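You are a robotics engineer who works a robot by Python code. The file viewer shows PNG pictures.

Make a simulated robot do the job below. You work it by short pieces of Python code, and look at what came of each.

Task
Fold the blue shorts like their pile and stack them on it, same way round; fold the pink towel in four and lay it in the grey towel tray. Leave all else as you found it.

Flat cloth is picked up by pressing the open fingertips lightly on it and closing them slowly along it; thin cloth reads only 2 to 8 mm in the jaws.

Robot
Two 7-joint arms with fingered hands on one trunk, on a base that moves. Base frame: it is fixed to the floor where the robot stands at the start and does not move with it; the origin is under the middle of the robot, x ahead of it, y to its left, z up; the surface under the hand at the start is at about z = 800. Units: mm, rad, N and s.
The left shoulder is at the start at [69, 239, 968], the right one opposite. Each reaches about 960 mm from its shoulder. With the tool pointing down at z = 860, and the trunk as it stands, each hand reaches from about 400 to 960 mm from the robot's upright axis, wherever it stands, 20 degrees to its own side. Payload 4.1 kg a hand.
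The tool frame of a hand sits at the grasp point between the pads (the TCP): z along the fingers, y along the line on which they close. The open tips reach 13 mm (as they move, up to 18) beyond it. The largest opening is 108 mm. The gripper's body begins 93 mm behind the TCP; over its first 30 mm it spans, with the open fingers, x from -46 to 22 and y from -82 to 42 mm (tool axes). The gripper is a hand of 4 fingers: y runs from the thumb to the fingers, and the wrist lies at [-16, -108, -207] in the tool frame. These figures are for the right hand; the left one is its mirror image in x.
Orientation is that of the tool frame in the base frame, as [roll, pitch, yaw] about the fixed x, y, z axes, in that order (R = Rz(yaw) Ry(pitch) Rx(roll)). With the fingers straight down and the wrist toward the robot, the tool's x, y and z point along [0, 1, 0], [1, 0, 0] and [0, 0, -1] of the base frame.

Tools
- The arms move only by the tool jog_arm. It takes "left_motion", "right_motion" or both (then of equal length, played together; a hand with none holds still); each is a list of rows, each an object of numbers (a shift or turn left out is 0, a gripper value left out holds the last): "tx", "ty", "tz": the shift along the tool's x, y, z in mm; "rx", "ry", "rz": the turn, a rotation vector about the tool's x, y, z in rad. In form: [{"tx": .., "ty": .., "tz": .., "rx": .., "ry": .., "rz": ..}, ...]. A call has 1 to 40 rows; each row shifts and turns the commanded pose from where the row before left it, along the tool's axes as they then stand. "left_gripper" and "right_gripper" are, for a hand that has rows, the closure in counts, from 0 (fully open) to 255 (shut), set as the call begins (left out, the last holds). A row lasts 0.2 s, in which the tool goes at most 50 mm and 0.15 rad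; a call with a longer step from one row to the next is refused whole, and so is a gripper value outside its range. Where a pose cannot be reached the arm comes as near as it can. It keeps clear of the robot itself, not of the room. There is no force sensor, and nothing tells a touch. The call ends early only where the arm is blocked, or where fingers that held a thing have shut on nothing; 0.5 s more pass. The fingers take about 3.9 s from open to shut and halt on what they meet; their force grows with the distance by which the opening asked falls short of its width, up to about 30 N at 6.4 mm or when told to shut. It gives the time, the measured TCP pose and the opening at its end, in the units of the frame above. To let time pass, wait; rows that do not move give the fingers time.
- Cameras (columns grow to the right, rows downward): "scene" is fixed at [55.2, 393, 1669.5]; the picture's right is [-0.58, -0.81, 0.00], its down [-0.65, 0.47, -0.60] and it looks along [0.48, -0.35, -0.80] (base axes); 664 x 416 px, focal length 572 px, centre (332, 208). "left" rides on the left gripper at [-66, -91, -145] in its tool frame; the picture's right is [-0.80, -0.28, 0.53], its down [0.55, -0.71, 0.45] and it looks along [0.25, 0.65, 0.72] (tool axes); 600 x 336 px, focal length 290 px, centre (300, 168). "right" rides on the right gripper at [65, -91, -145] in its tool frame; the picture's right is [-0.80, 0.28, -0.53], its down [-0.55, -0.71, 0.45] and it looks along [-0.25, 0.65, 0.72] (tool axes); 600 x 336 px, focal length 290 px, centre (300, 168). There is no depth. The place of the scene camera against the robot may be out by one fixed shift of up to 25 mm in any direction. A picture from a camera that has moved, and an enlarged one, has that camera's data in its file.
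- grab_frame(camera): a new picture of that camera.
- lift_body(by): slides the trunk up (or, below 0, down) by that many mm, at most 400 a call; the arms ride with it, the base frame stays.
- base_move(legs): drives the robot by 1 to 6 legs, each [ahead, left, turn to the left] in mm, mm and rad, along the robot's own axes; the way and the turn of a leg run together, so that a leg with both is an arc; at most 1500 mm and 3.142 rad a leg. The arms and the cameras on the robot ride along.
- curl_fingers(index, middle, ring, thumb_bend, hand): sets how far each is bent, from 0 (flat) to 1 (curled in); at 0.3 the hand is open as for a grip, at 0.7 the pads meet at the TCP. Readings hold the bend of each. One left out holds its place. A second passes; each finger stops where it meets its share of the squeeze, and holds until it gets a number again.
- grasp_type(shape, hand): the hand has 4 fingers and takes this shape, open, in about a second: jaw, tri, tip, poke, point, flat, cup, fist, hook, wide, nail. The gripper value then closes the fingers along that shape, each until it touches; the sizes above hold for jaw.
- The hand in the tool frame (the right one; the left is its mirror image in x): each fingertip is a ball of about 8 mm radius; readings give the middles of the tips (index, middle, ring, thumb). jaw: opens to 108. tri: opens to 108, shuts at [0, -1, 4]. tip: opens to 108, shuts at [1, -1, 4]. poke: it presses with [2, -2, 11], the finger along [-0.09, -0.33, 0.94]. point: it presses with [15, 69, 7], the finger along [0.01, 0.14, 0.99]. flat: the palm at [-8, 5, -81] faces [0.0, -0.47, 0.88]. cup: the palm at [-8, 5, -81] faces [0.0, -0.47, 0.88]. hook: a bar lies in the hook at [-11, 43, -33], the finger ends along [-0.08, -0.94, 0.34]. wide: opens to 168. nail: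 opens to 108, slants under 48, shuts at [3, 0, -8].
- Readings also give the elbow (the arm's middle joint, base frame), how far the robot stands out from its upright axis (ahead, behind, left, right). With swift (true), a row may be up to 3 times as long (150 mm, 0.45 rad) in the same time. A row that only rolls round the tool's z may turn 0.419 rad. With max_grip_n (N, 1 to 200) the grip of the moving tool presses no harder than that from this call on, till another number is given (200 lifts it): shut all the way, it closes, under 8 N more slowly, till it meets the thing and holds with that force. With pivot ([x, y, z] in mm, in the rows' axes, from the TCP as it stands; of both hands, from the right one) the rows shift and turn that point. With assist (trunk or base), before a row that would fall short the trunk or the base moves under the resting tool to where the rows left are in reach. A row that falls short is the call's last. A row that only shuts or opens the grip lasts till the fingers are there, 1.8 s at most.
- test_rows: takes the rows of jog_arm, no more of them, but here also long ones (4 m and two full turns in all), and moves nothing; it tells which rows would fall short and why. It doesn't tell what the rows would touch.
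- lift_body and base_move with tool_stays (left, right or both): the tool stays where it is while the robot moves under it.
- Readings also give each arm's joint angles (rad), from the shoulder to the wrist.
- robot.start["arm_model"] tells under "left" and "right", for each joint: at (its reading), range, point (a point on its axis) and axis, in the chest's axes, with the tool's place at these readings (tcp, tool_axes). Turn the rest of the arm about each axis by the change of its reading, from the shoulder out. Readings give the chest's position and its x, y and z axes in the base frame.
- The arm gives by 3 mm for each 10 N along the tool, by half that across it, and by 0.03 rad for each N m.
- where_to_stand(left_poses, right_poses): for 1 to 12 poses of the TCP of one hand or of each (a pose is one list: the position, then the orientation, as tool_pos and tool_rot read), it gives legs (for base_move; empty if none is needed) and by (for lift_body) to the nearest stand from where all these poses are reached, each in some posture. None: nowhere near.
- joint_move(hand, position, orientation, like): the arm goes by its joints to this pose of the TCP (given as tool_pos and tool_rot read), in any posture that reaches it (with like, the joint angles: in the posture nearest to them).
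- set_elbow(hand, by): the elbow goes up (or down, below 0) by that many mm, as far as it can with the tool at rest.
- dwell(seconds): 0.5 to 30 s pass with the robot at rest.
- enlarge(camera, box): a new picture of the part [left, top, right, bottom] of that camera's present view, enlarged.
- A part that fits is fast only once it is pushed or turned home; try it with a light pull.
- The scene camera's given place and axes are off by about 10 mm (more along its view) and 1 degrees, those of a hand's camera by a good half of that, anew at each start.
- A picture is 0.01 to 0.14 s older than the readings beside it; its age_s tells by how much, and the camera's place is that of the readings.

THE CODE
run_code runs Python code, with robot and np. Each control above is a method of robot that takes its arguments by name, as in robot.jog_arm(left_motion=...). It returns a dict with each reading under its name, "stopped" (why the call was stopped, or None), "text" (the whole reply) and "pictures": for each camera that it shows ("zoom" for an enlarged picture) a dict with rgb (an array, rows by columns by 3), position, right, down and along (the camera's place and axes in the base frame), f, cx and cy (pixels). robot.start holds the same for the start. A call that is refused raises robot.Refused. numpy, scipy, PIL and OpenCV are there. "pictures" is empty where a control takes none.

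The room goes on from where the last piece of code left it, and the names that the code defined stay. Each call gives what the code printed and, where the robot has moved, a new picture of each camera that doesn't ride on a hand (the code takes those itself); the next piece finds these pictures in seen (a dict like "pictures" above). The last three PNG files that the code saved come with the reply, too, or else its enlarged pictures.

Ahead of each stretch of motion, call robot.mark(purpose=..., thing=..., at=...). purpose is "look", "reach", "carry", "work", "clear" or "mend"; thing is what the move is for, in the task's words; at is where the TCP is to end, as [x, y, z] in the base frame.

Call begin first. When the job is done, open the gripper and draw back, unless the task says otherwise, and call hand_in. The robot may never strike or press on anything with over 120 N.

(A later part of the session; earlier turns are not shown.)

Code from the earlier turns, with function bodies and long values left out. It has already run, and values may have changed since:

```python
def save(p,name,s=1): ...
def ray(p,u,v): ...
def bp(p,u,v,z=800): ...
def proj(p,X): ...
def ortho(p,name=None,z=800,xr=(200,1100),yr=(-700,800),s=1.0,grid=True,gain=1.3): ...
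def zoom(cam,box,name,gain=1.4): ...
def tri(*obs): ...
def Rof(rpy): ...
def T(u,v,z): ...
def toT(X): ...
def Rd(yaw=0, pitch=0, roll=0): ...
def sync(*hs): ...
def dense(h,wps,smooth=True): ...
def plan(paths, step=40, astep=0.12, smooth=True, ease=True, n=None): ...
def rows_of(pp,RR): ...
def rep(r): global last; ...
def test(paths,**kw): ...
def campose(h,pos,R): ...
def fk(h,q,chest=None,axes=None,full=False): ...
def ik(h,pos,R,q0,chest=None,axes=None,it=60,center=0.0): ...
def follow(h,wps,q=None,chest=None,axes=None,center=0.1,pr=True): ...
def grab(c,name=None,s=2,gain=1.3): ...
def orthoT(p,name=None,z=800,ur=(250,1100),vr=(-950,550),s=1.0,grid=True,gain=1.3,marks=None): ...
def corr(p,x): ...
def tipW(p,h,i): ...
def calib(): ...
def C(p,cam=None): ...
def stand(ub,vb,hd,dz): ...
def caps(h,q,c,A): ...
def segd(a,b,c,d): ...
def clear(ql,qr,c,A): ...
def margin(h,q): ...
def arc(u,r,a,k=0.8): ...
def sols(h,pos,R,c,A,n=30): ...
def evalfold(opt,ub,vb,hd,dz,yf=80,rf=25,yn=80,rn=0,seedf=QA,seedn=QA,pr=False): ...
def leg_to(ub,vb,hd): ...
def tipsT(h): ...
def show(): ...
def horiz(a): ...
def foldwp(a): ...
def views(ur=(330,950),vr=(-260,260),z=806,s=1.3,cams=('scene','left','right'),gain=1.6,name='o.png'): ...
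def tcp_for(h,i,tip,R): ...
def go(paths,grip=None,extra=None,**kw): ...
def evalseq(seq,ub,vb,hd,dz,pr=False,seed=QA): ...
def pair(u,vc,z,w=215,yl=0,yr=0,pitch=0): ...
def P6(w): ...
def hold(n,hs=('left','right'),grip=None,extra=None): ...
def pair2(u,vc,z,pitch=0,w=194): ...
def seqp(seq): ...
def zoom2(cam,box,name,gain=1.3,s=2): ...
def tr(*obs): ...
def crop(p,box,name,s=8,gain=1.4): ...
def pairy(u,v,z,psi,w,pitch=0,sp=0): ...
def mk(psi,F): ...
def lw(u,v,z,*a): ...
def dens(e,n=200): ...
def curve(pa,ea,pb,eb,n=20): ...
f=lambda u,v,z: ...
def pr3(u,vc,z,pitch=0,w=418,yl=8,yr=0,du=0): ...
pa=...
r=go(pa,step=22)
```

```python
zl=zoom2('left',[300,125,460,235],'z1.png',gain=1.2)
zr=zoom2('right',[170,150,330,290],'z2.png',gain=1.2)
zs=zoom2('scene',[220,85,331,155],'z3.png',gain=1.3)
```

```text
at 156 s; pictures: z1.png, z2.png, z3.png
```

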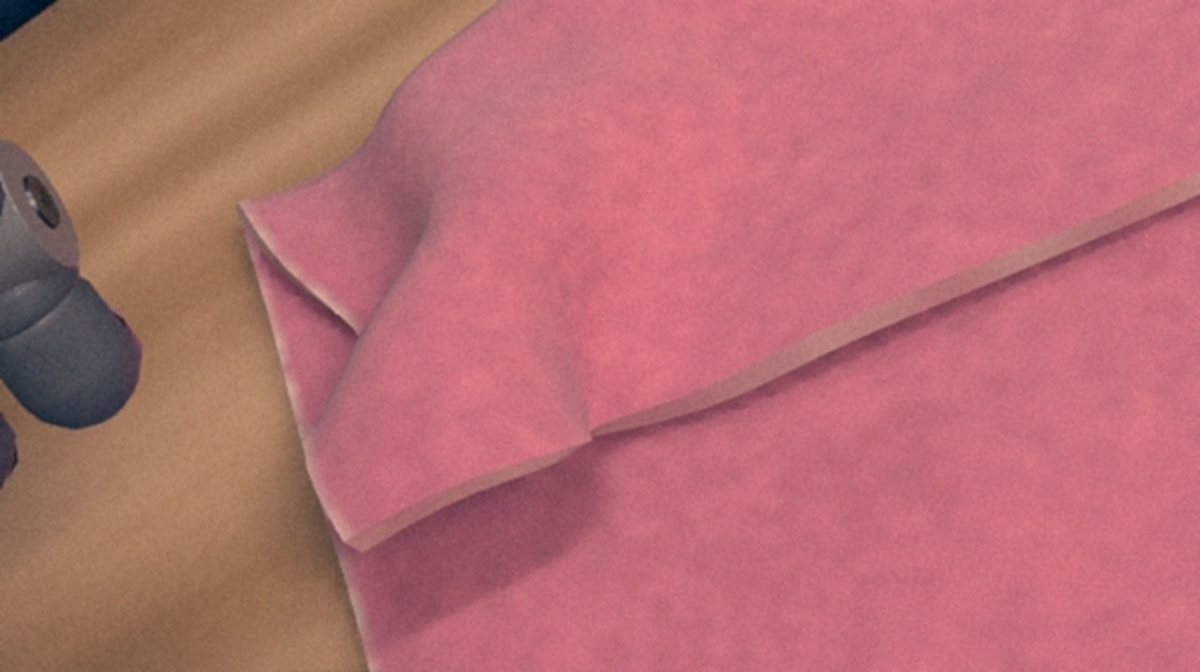

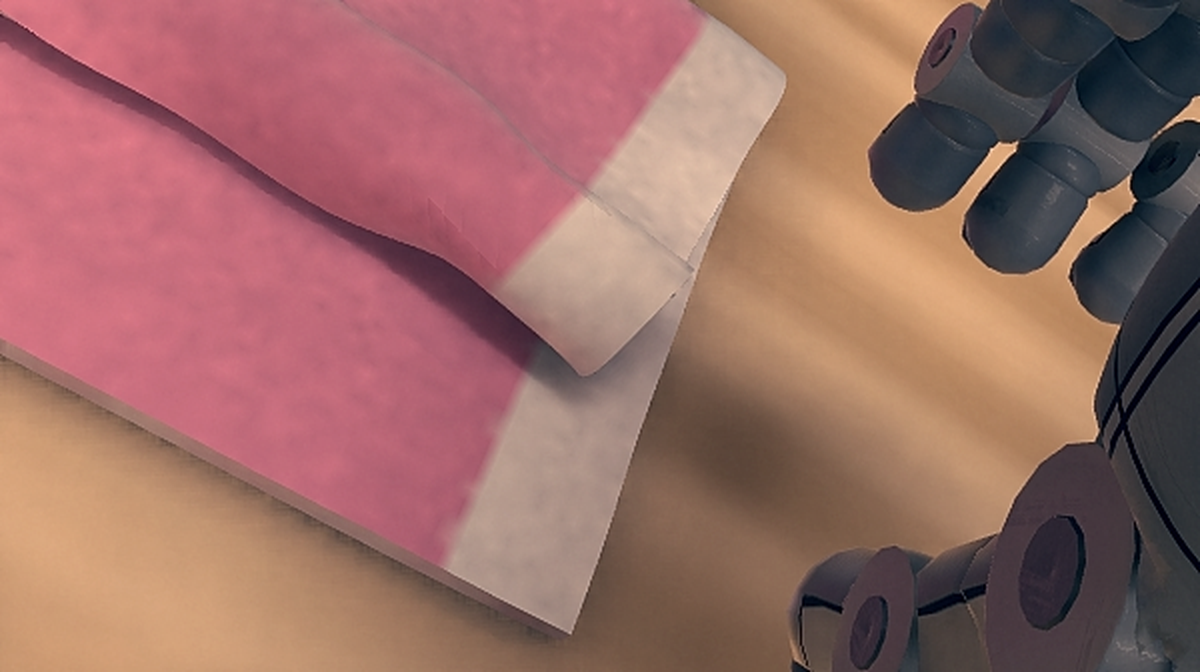

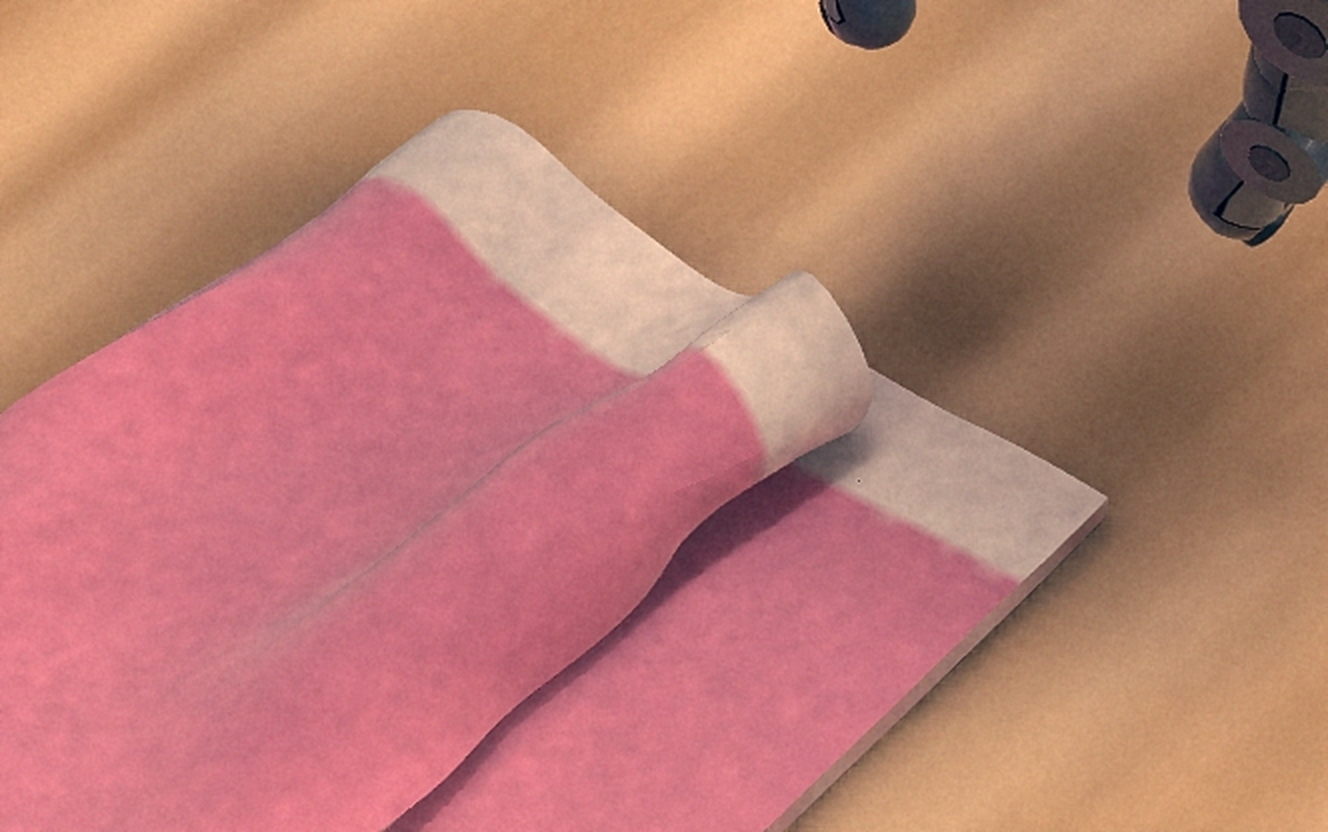

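```python
Rl=Rd(0,38);Rr=Rd(0,0)
robot.mark(purpose='mend',thing='pink towel',at=T(790,203,830).round().tolist())
pa={'left':[(T(772,207,852),Rl)],'right':[(T(742,-246,862),Rr)]}
r=test(pa,step=15,astep=0.09)
if 'short' not in r['text']:
    r=go(pa,step=15,astep=0.09,grip={'left':170,'right':160});show()
    L10=grab('left','l4.png',gain=1.2);L10['cam']='left'
    R10=grab('right','r4.png',gain=1.2);R10['cam']='right'
    zs3=zoom2('scene',[40,200,200,310],'z3.png',gain=1.3)
```

```text
rows 7 every row is in reach
left fingertips at the last pose, as now bent (base frame): [[704.0, 429.0, 869.0], [699.0, 447.0, 868.0], [691.0, 462.0, 872.0], [650.0, 424.0, 829.0]]
right fingertips at the last pose, as now bent (base frame): [[811.0, 7.0, 856.0], [815.0, -12.0, 857.0], [821.0, -29.0, 861.0], [750.0, -25.0, 858.0]]
t 157.7 stopped: None base [155.1, -263.1, 0.444] chest z [164.7, -261.6, 1199.3]
  left T [771.8 205.8 852.5] err [-0.2 -1.2  0.5] 0.006 open 36.3 elbowT [218. 233. 967.] q [ 0.35  0.86 -0.54  1.44 -0.16 -0.21  1.13]
  right T [ 740.9 -245.6  861.7] err [-1.1  0.4 -0.3] 0.004 open 41.9 elbowT [ 564. -593. 1128.] q [ 1.24  0.62 -1.51  1.82  0.62 -1.39  1.78]
   left [[-8.3, 25.0, 4.4], [10.3, 25.3, 4.2], [27.0, 26.8, 0.3], [2.1, -26.4, 3.1]] [0.57, 0.57, 0.57, 0.56] tipz [np.float64(864.4), np.float64(864.8), np.float64(868.7), np.float64(833.8)]
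   right [[8.8, 27.2, 3.9], [-9.6, 27.8, 4.4], [-27.8, 27.9, 0.0], [-1.9, -27.5, 2.4]] [0.56, 0.55, 0.55, 0.54] tipz [np.float64(857.8), np.float64(857.4), np.float64(861.8), np.float64(859.3)]
at 158 s; pictures: scene, l4.png, r4.png, z3.png
```

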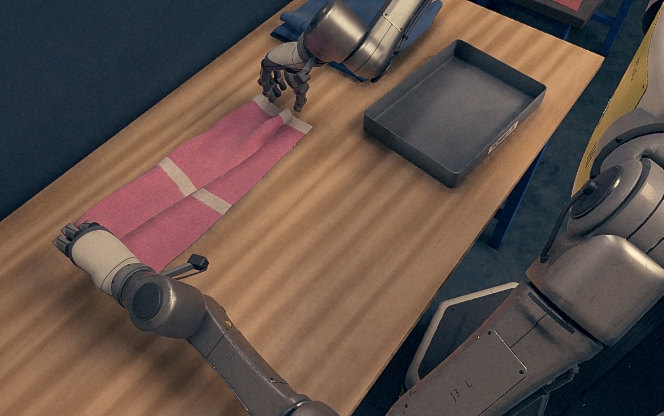

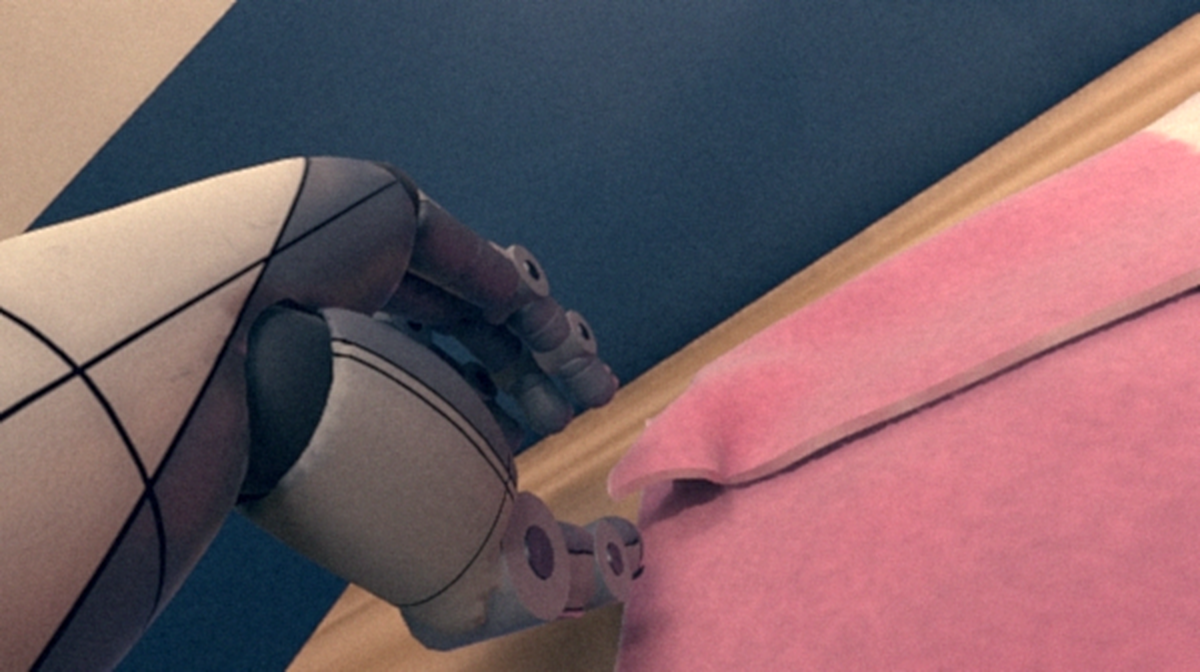

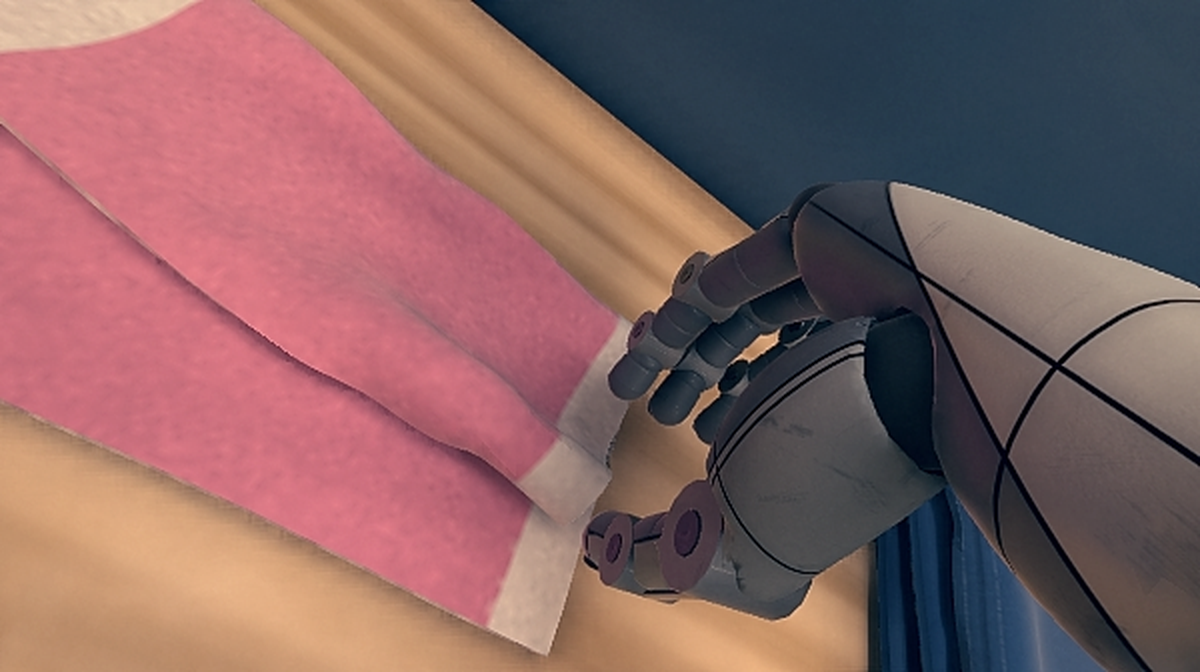

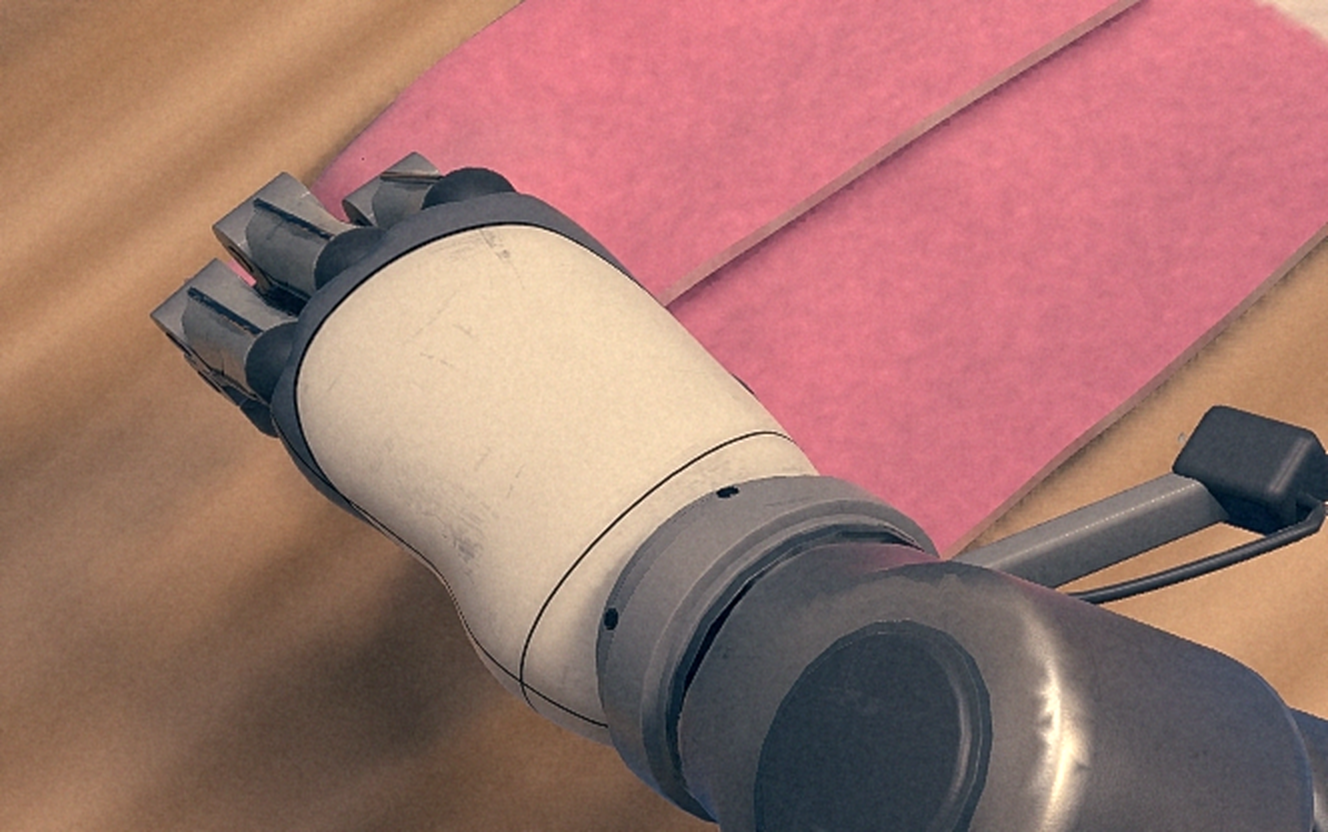

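```python
zl2=zoom2('left',[290,190,410,270],'z1.png',gain=1.2)
print('corner',tr((zl,360,548),(L10,614,498)))
print('kink',tr((zl,592,432),(L10,724,485)))
print('tube top end',tr((zs,802,272),(zr,690,268),(R10,611,471)))
print('tube near end',tr((zs,866,415),(zr,585,376),(R10,568,525)))
print('C',tr((zs,1107,498),(zr,572,630),(R10,546,655)))
print('fold end',tr((zs,470,110),(zr,785,78)))
```

```text
corner (array([784. , 211.1, 832.7]), [0.5, 0.5])
kink (array([798.5, 181.5, 809.7]), [1.8, 1.8])
tube top end (array([ 747.7, -253.9,  832.4]), [0.3, 0.3, 0.1])
tube near end (array([ 730. , -249.9,  812.9]), [1.4, 1.8, 2.8])
C (array([ 689.3, -264. ,  805.9]), [1.2, 0.7, 0.7])
fold end (array([ 834.9, -266.4,  811.2]), [0.1, 0.1])
at 158 s; pictures: z1.png
```

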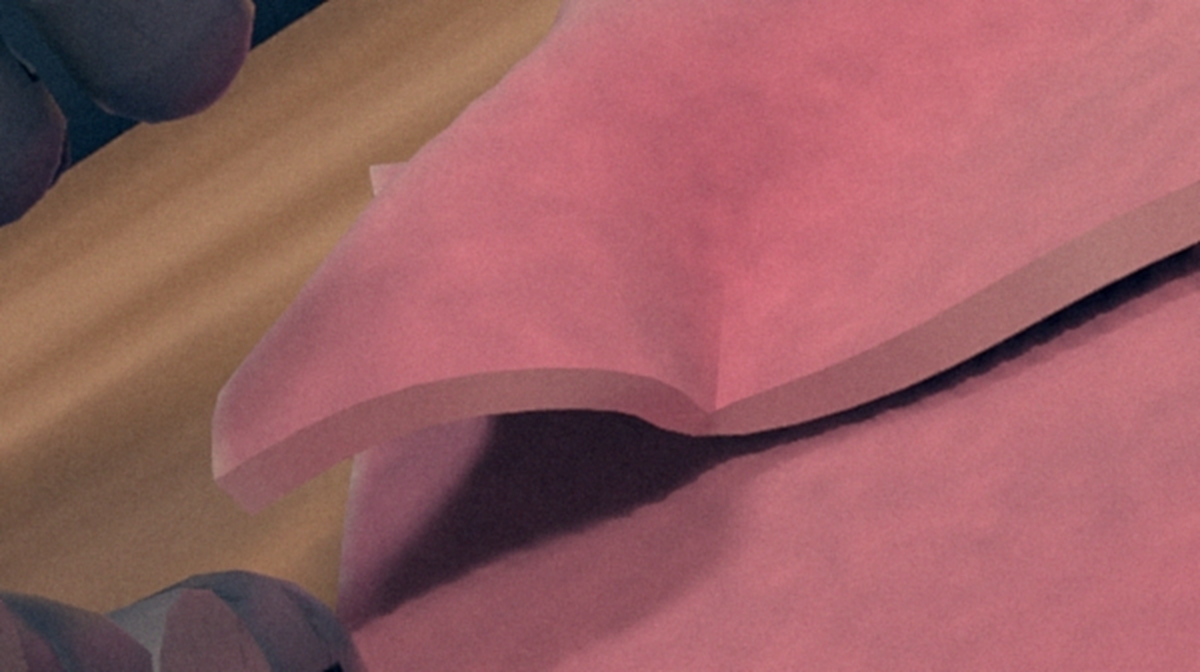

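```python
pa={'left':[(T(785,200,835),Rl),(T(820,199,834),Rl)],'right':[(T(746,-238,840),Rr),(T(746,-238,823.5),Rr)]}
r=test(pa,step=12)
if 'short' not in r['text']:
    r=go(pa,step=12);show()
    L11=grab('left','l3.png',gain=1.2)
    r=go({'left':[(T(811,199,837),Rl),(T(806,199,832),Rl)],'right':[(T(746,-238,823.5),Rr),(T(746,-238,823.5),Rr)]},grip={'left':255,'right':255},n=7,ease=False,extra={'max_grip_n':12});show()
    L11=grab('left','l4.png',gain=1.2);R11=grab('right','r4.png',gain=1.2)
```

```text
rows 6 every row is in reach
left fingertips at the last pose, as now bent (base frame): [[746.0, 434.0, 846.0], [741.0, 452.0, 847.0], [735.0, 467.0, 851.0], [704.0, 432.0, 816.0]]
right fingertips at the last pose, as now bent (base frame): [[805.0, 13.0, 819.0], [812.0, -4.0, 819.0], [817.0, -22.0, 823.0], [756.0, -13.0, 820.0]]
t 160.0 stopped: None base [155.1, -263.1, 0.444] chest z [164.9, -261.5, 1199.2]
  left T [819.4 197.  834. ] err [-0.6 -2.   0. ] 0.007 open 36.3 elbowT [266. 203. 957.] q [ 0.46  0.75 -0.56  1.25 -0.15 -0.15  1.08]
  right T [ 745.9 -238.3  823.1] err [-0.1 -0.3 -0.4] 0.005 open 41.9 elbowT [ 559. -581. 1102.] q [ 1.19  0.57 -1.53  1.74  0.56 -1.35  1.78]
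   left [[-8.3, 25.0, 4.4], [10.3, 25.3, 4.2], [27.0, 26.8, 0.3], [2.1, -26.4, 3.1]] [0.57, 0.57, 0.57, 0.56] tipz [np.float64(846.0), np.float64(846.3), np.float64(850.2), np.float64(815.3)]
   right [[8.8, 27.2, 3.9], [-9.6, 27.8, 4.4], [-27.8, 27.9, 0.0], [-1.9, -27.5, 2.4]] [0.55, 0.55, 0.55, 0.54] tipz [np.float64(819.3), np.float64(818.8), np.float64(823.3), np.float64(820.6)]
t 161.9 stopped: None base [155.1, -263.1, 0.444] chest z [164.9, -261.5, 1199.2]
  left T [805.8 197.5 831.9] err [-0.2 -1.5 -0.1] 0.007 open 0.0 elbowT [253. 207. 953.] q [ 0.43  0.76 -0.54  1.29 -0.16 -0.16  1.08]
  right T [ 746.  -238.3  823.2] err [-0.  -0.3 -0.3] 0.005 open 2.5 elbowT [ 559. -581. 1102.] q [ 1.19  0.57 -1.53  1.74  0.56 -1.35  1.78]
   left [[-9.5, 2.9, 5.2], [9.1, 4.7, 6.1], [26.9, 4.2, 0.2], [0.3, -13.0, 4.5]] [0.69, 0.7, 0.71, 0.7] tipz [np.float64(829.6), np.float64(830.0), np.float64(834.3), np.float64(820.3)]
   right [[9.4, 7.6, 4.2], [-9.5, 4.6, 5.0], [-28.0, 3.8, 0.2], [0.5, -15.0, 4.0]] [0.7, 0.7, 0.71, 0.66] tipz [np.float64(819.0), np.float64(818.2), np.float64(823.1), np.float64(819.1)]
at 163 s; pictures: scene, l3.png, l4.png, r4.png
```

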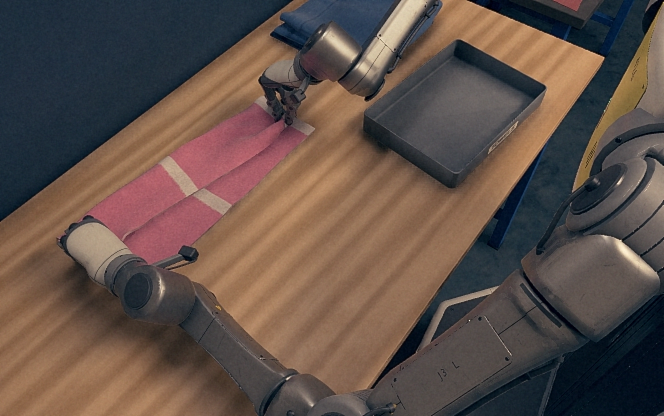

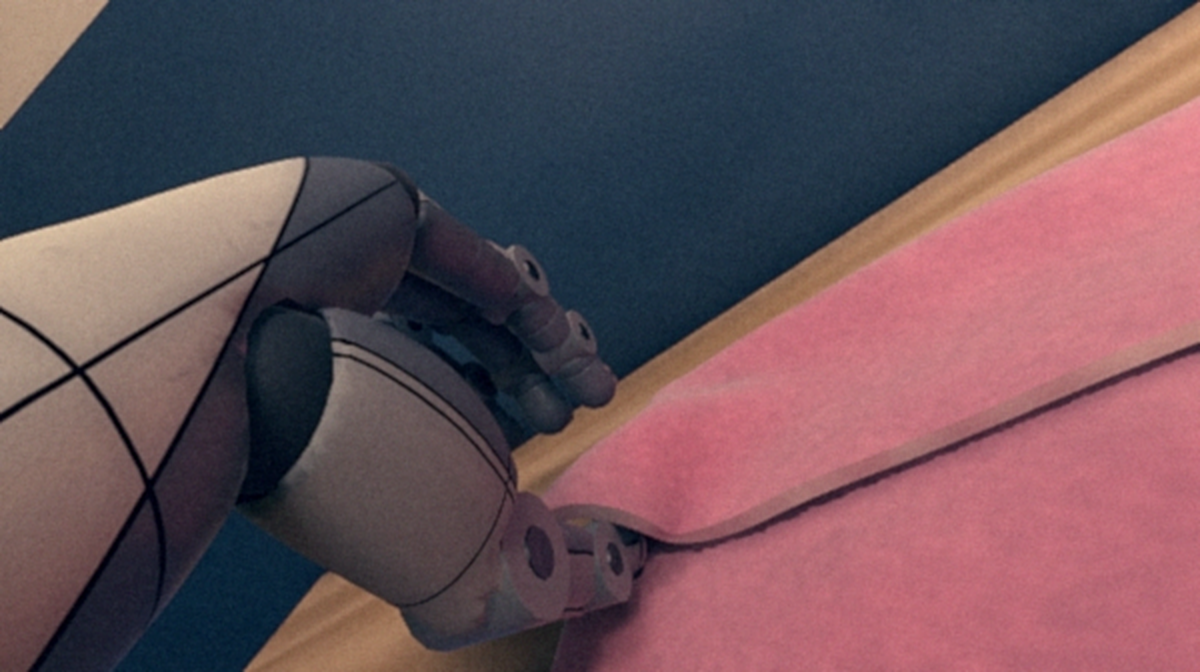

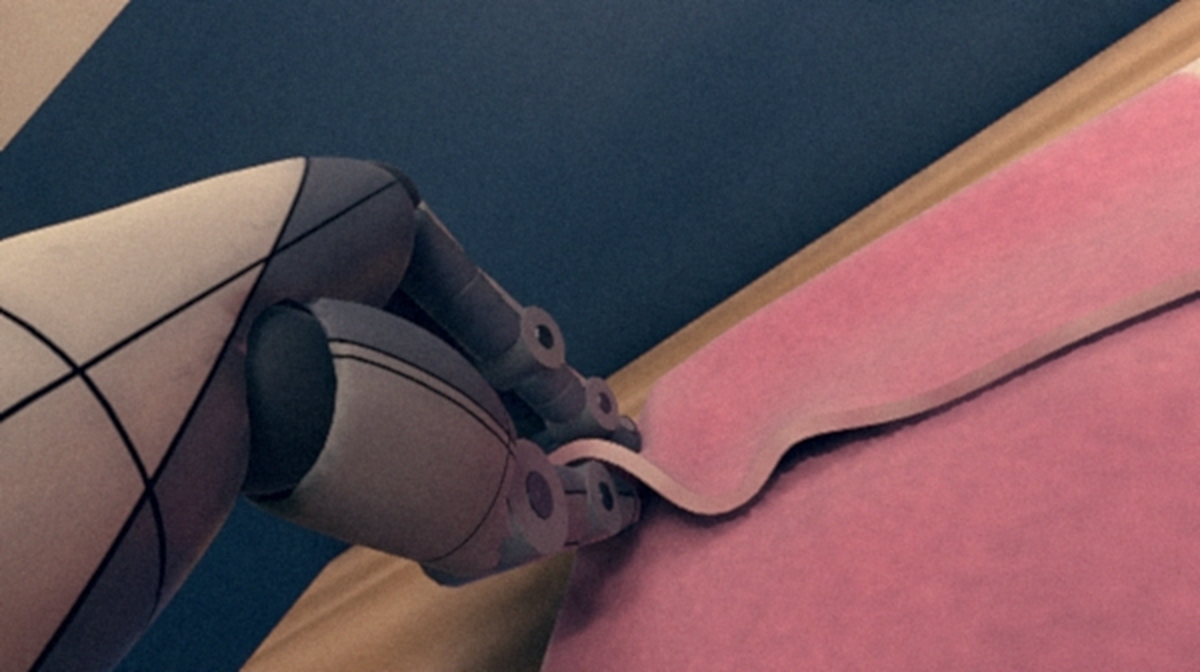

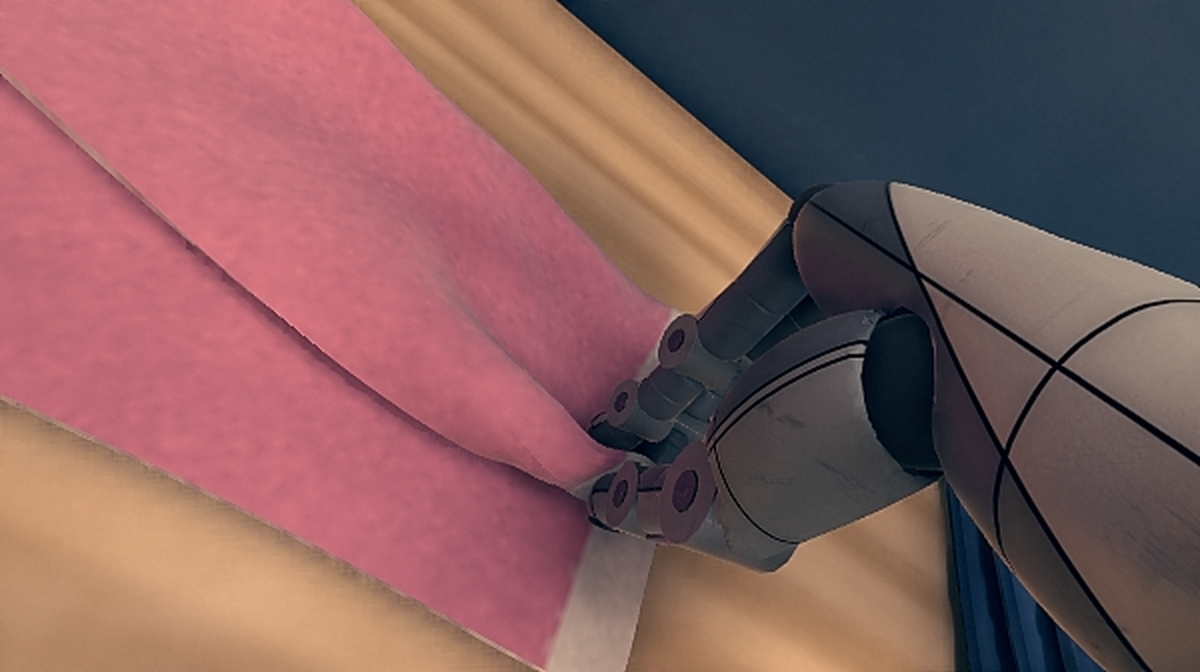

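```python
pa={'left':[(T(790,202,852),Rd(0,38)),(T(750,208,850),Rd(0,40))],'right':[(T(746,-241,843),Rd(0,-8)),(T(738,-245,850),Rd(0,-25))]}
r=test(pa,step=12,astep=0.08)
if 'short' not in r['text']:
    r=go(pa,step=12,astep=0.08);show()
    L11=grab('left','l4.png',gain=1.2);R11=grab('right','r4.png',gain=1.2)
    zs=zoom2('scene',[215,75,345,165],'z3.png',gain=1.3)
```

```text
rows 7 every row is in reach
left fingertips at the last pose, as now bent (base frame): [[662.0, 413.0, 848.0], [656.0, 434.0, 849.0], [645.0, 449.0, 850.0], [648.0, 420.0, 840.0]]
right fingertips at the last pose, as now bent (base frame): [[774.0, -3.0, 845.0], [780.0, -20.0, 844.0], [786.0, -38.0, 849.0], [762.0, -17.0, 852.0]]
t 164.4 stopped: None base [155.1, -263.1, 0.444] chest z [164.8, -261.4, 1198.8]
  left T [749.9 206.4 850.3] err [-0.1 -1.6  0.3] 0.004 open 0.0 elbowT [193. 226. 949.] q [ 0.27  0.83 -0.45  1.5  -0.2  -0.2   1.09]
  right T [ 737.7 -244.6  849.9] err [-0.3  0.4 -0.1] 0.003 open 0.0 elbowT [ 571. -567. 1141.] q [ 1.29  0.57 -1.4   1.56  1.18 -1.34  1.44]
   left [[-11.8, 3.4, 5.2], [9.8, 3.1, 3.9], [27.3, 0.1, -0.1], [-1.3, -11.6, 3.4]] [0.69, 0.71, 0.72, 0.7] tipz [np.float64(848.5), np.float64(849.3), np.float64(850.4), np.float64(840.3)]
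   right [[9.6, 2.5, 4.0], [-8.8, 2.9, 5.1], [-28.1, 0.8, 0.5], [-0.3, -15.2, 5.8]] [0.7, 0.71, 0.72, 0.7] tipz [np.float64(845.2), np.float64(844.0), np.float64(849.0), np.float64(851.1)]
at 165 s; pictures: scene, l4.png, r4.png, z3.png
```

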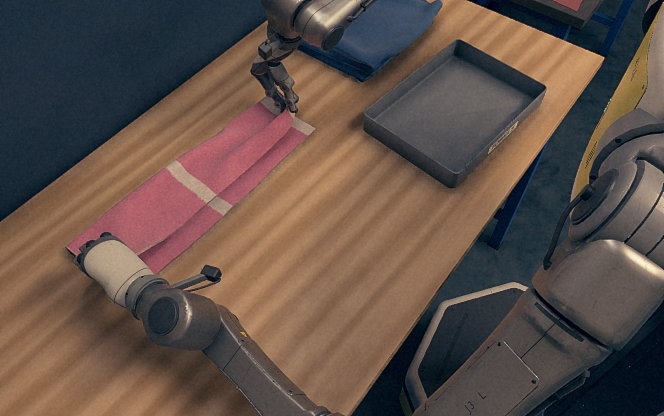

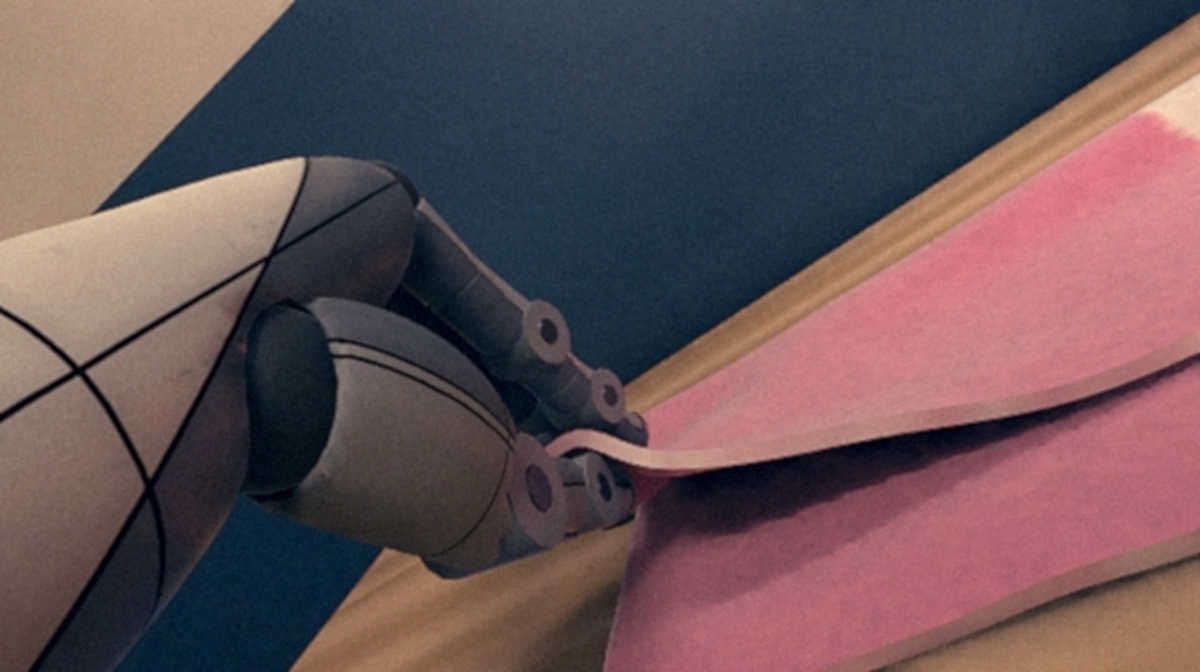

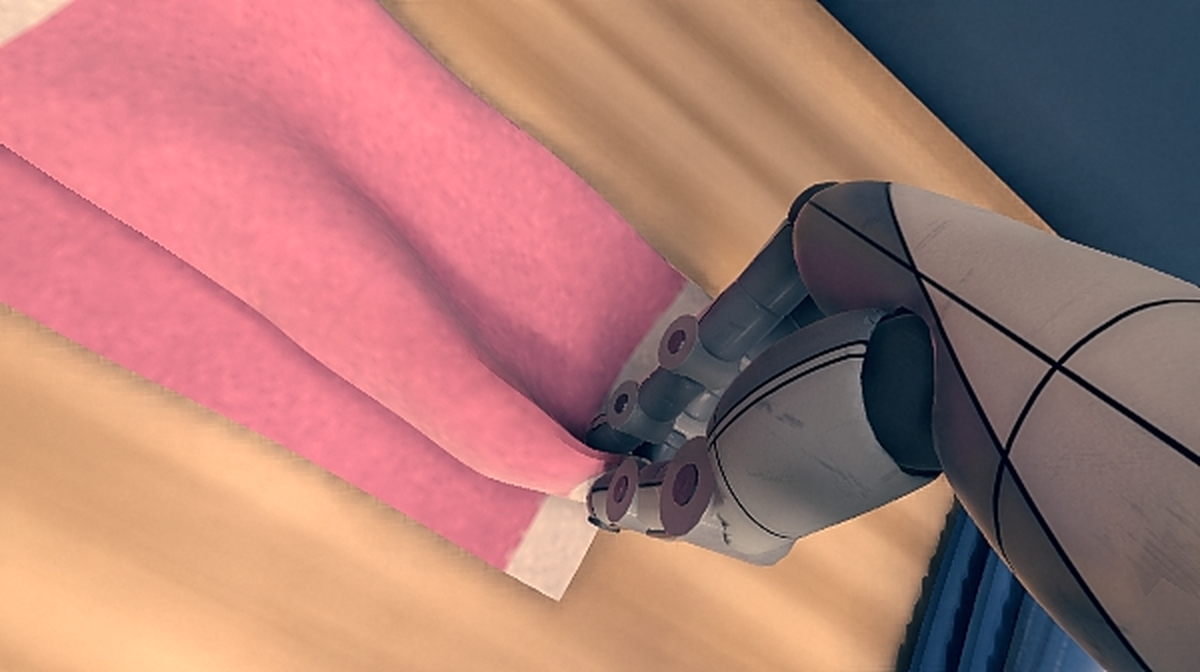

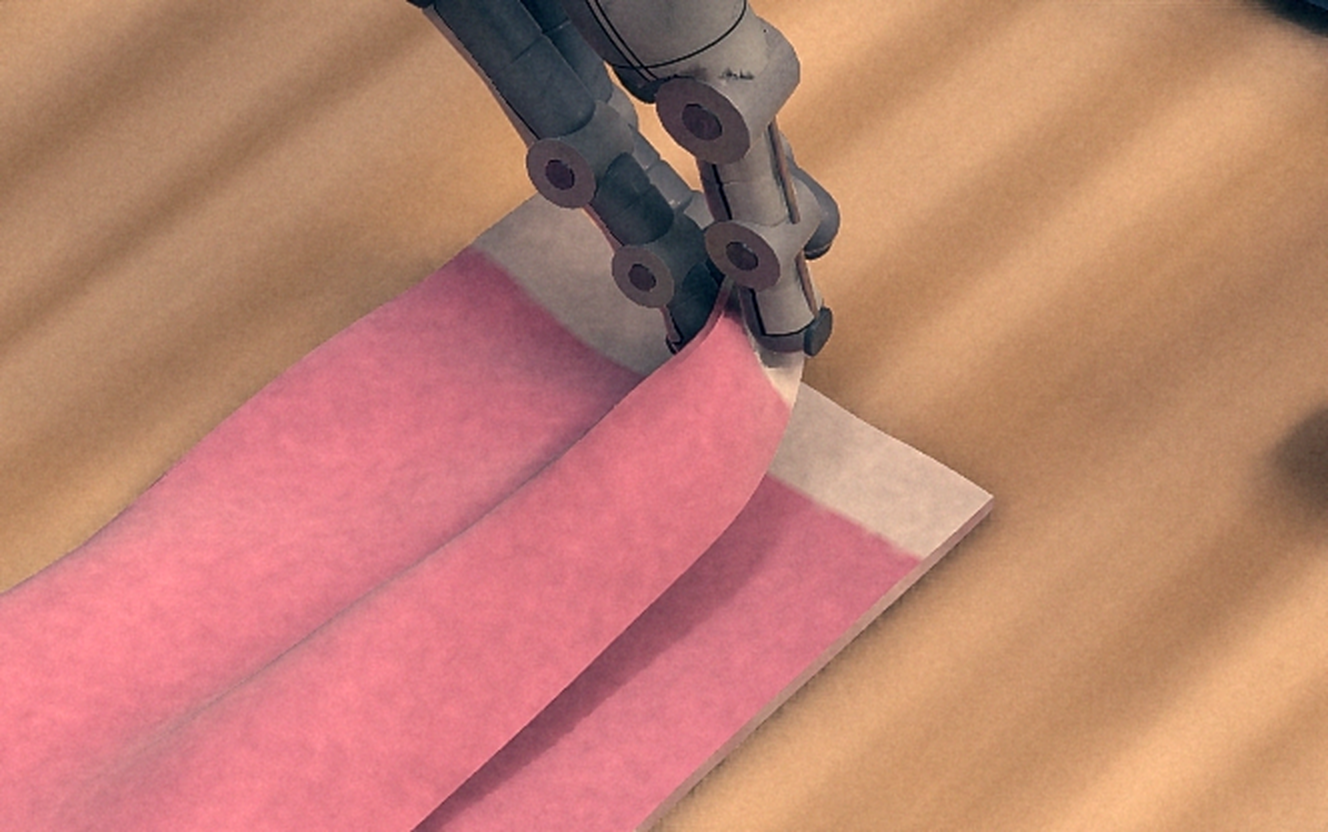

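```python
zs=zoom2('scene',[255,90,335,140],'z3.png',gain=1.6)
zr=zoom2('right',[235,200,355,280],'z2.png',gain=1.3)
o=views(s=1.6,z=806,ur=(620,920),vr=(-320,280),gain=1.3,cams=('scene',))
```

```text
at 165 s; pictures: z3.png, z2.png, o.png
```

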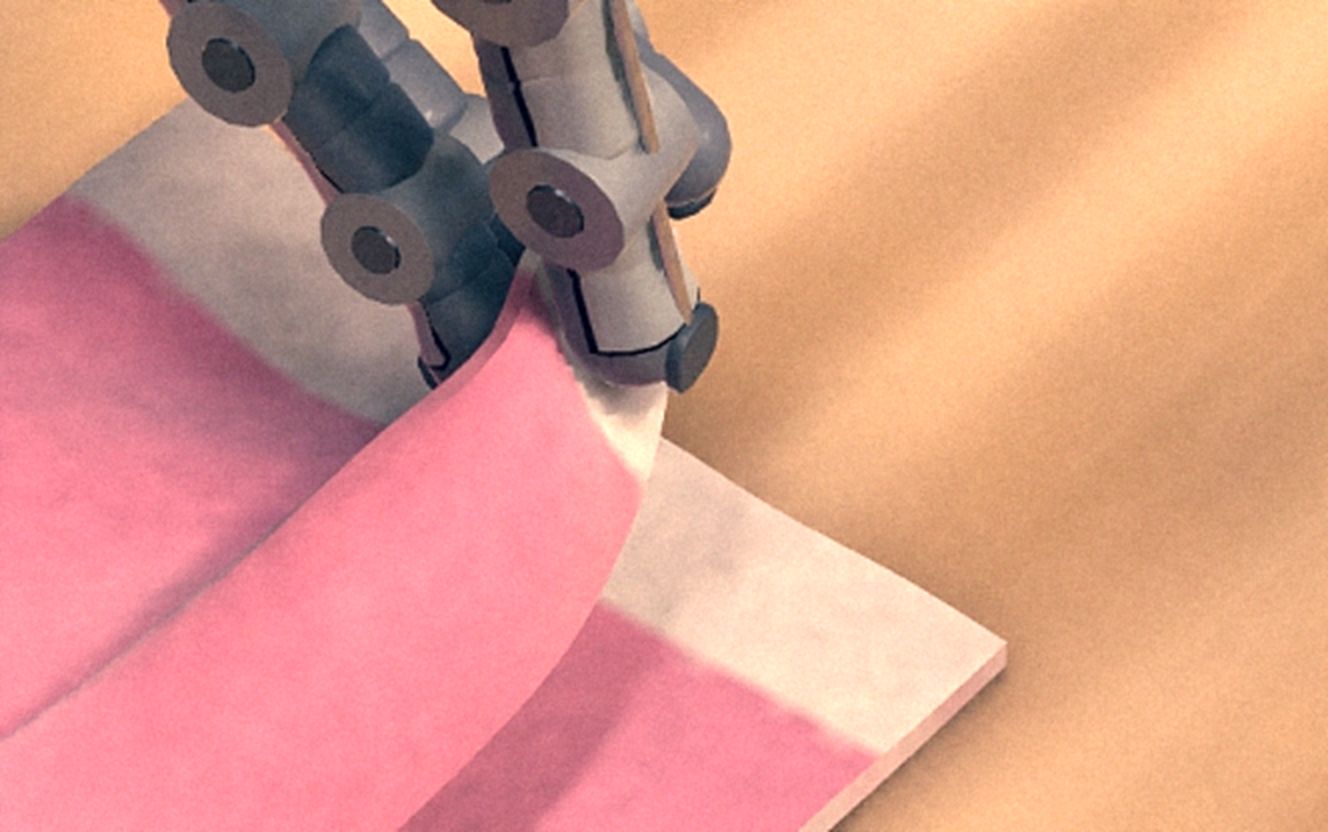

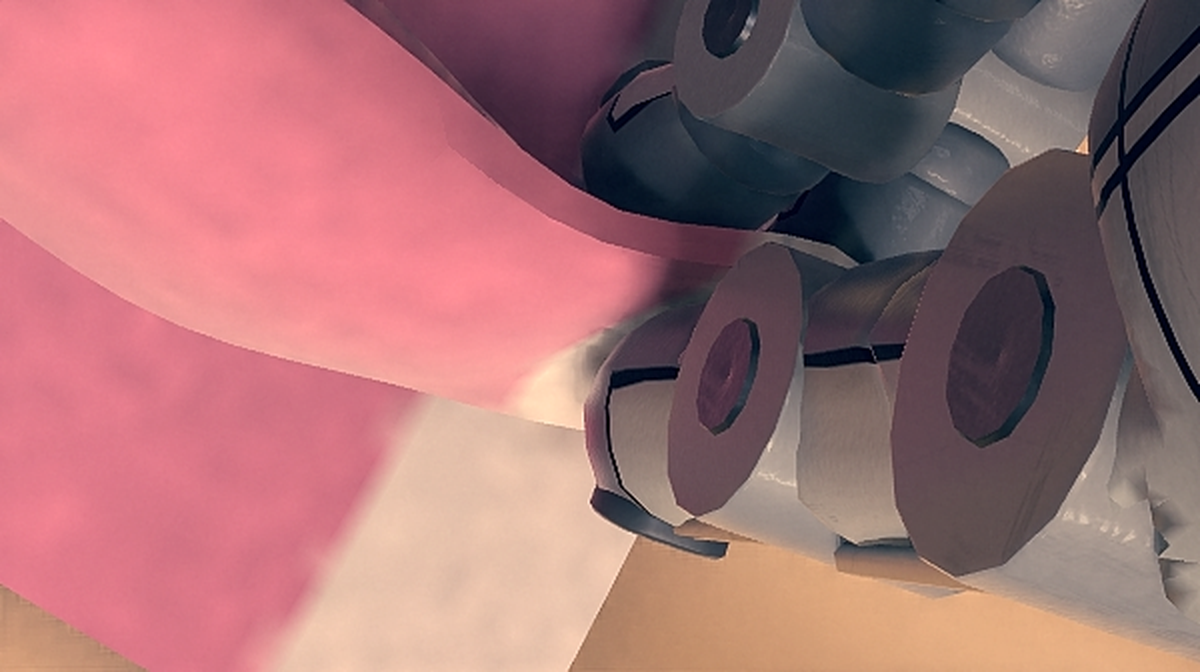

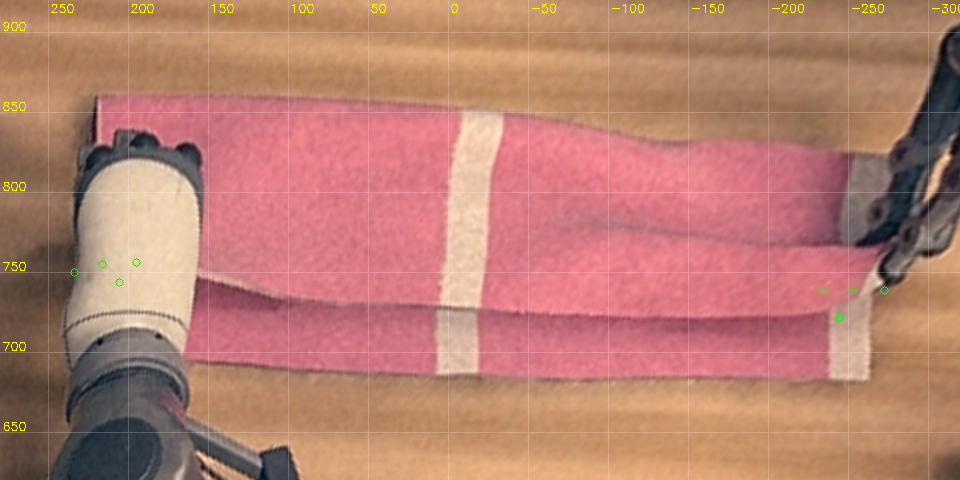

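```python
r=go({'left':[(T(725,212,842),Rd(0,40)),(T(711,214,829),Rd(0,42))]},step=12);show()
r=go({'right':[(T(733,-246,853),Rd(0,-22))]},grip={'right':150},n=6,ease=False);show()
L11=grab('left','l4.png',gain=1.2);R11=grab('right','r4.png',gain=1.2)
zs=zoom2('scene',[215,75,345,165],'z3.png',gain=1.3)
```

```text
t 166.2 stopped: None base [155.2, -263.1, 0.444] chest z [164.6, -261.5, 1198.8]
  left T [710.6 213.  828.5] err [-0.4 -1.  -0.5] 0.003 open 0.0 elbowT [153. 208. 922.] q [ 0.13  0.76 -0.33  1.53 -0.26 -0.12  1.05]
  right T [ 737.8 -244.7  849.6] err [-0.2  0.3 -0.4] 0.003 open 0.0 elbowT [ 570. -567. 1141.] q [ 1.29  0.57 -1.4   1.56  1.18 -1.34  1.44]
   left [[-11.8, 3.4, 5.2], [9.8, 4.0, 4.7], [27.3, 0.1, -0.1], [-1.3, -11.6, 3.4]] [0.69, 0.71, 0.72, 0.7] tipz [np.float64(826.9), np.float64(827.7), np.float64(828.6), np.float64(818.2)]
   right [[9.6, 2.5, 4.0], [-8.8, 2.9, 5.1], [-28.1, 0.8, 0.5], [-0.3, -15.2, 5.8]] [0.7, 0.71, 0.72, 0.7] tipz [np.float64(844.9), np.float64(843.7), np.float64(848.7), np.float64(850.8)]
t 167.9 stopped: None base [155.1, -263.1, 0.444] chest z [164.5, -261.6, 1198.8]
  left T [710.6 213.1 828.4] err [-0.4 -0.9 -0.6] 0.003 open 0.0 elbowT [153. 209. 922.] q [ 0.13  0.76 -0.33  1.53 -0.26 -0.12  1.05]
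  right T [ 733.  -246.6  852.4] err [-0.  -0.6 -0.6] 0.003 open 46.2 elbowT [ 569. -576. 1141.] q [ 1.28  0.59 -1.41  1.63  1.11 -1.34  1.5 ]
   left [[-11.8, 3.4, 5.2], [9.8, 4.0, 4.7], [27.3, 0.1, -0.1], [-1.3, -11.6, 3.4]] [0.69, 0.71, 0.72, 0.7] tipz [np.float64(826.8), np.float64(827.6), np.float64(828.5), np.float64(818.1)]
   right [[8.7, 29.8, 3.4], [-10.1, 29.7, 3.7], [-27.6, 29.9, 0.3], [-2.8, -30.8, 2.7]] [0.53, 0.53, 0.54, 0.52] tipz [np.float64(838.1), np.float64(837.9), np.float64(841.0), np.float64(861.4)]
at 168 s; pictures: scene, l4.png, r4.png, z3.png
```

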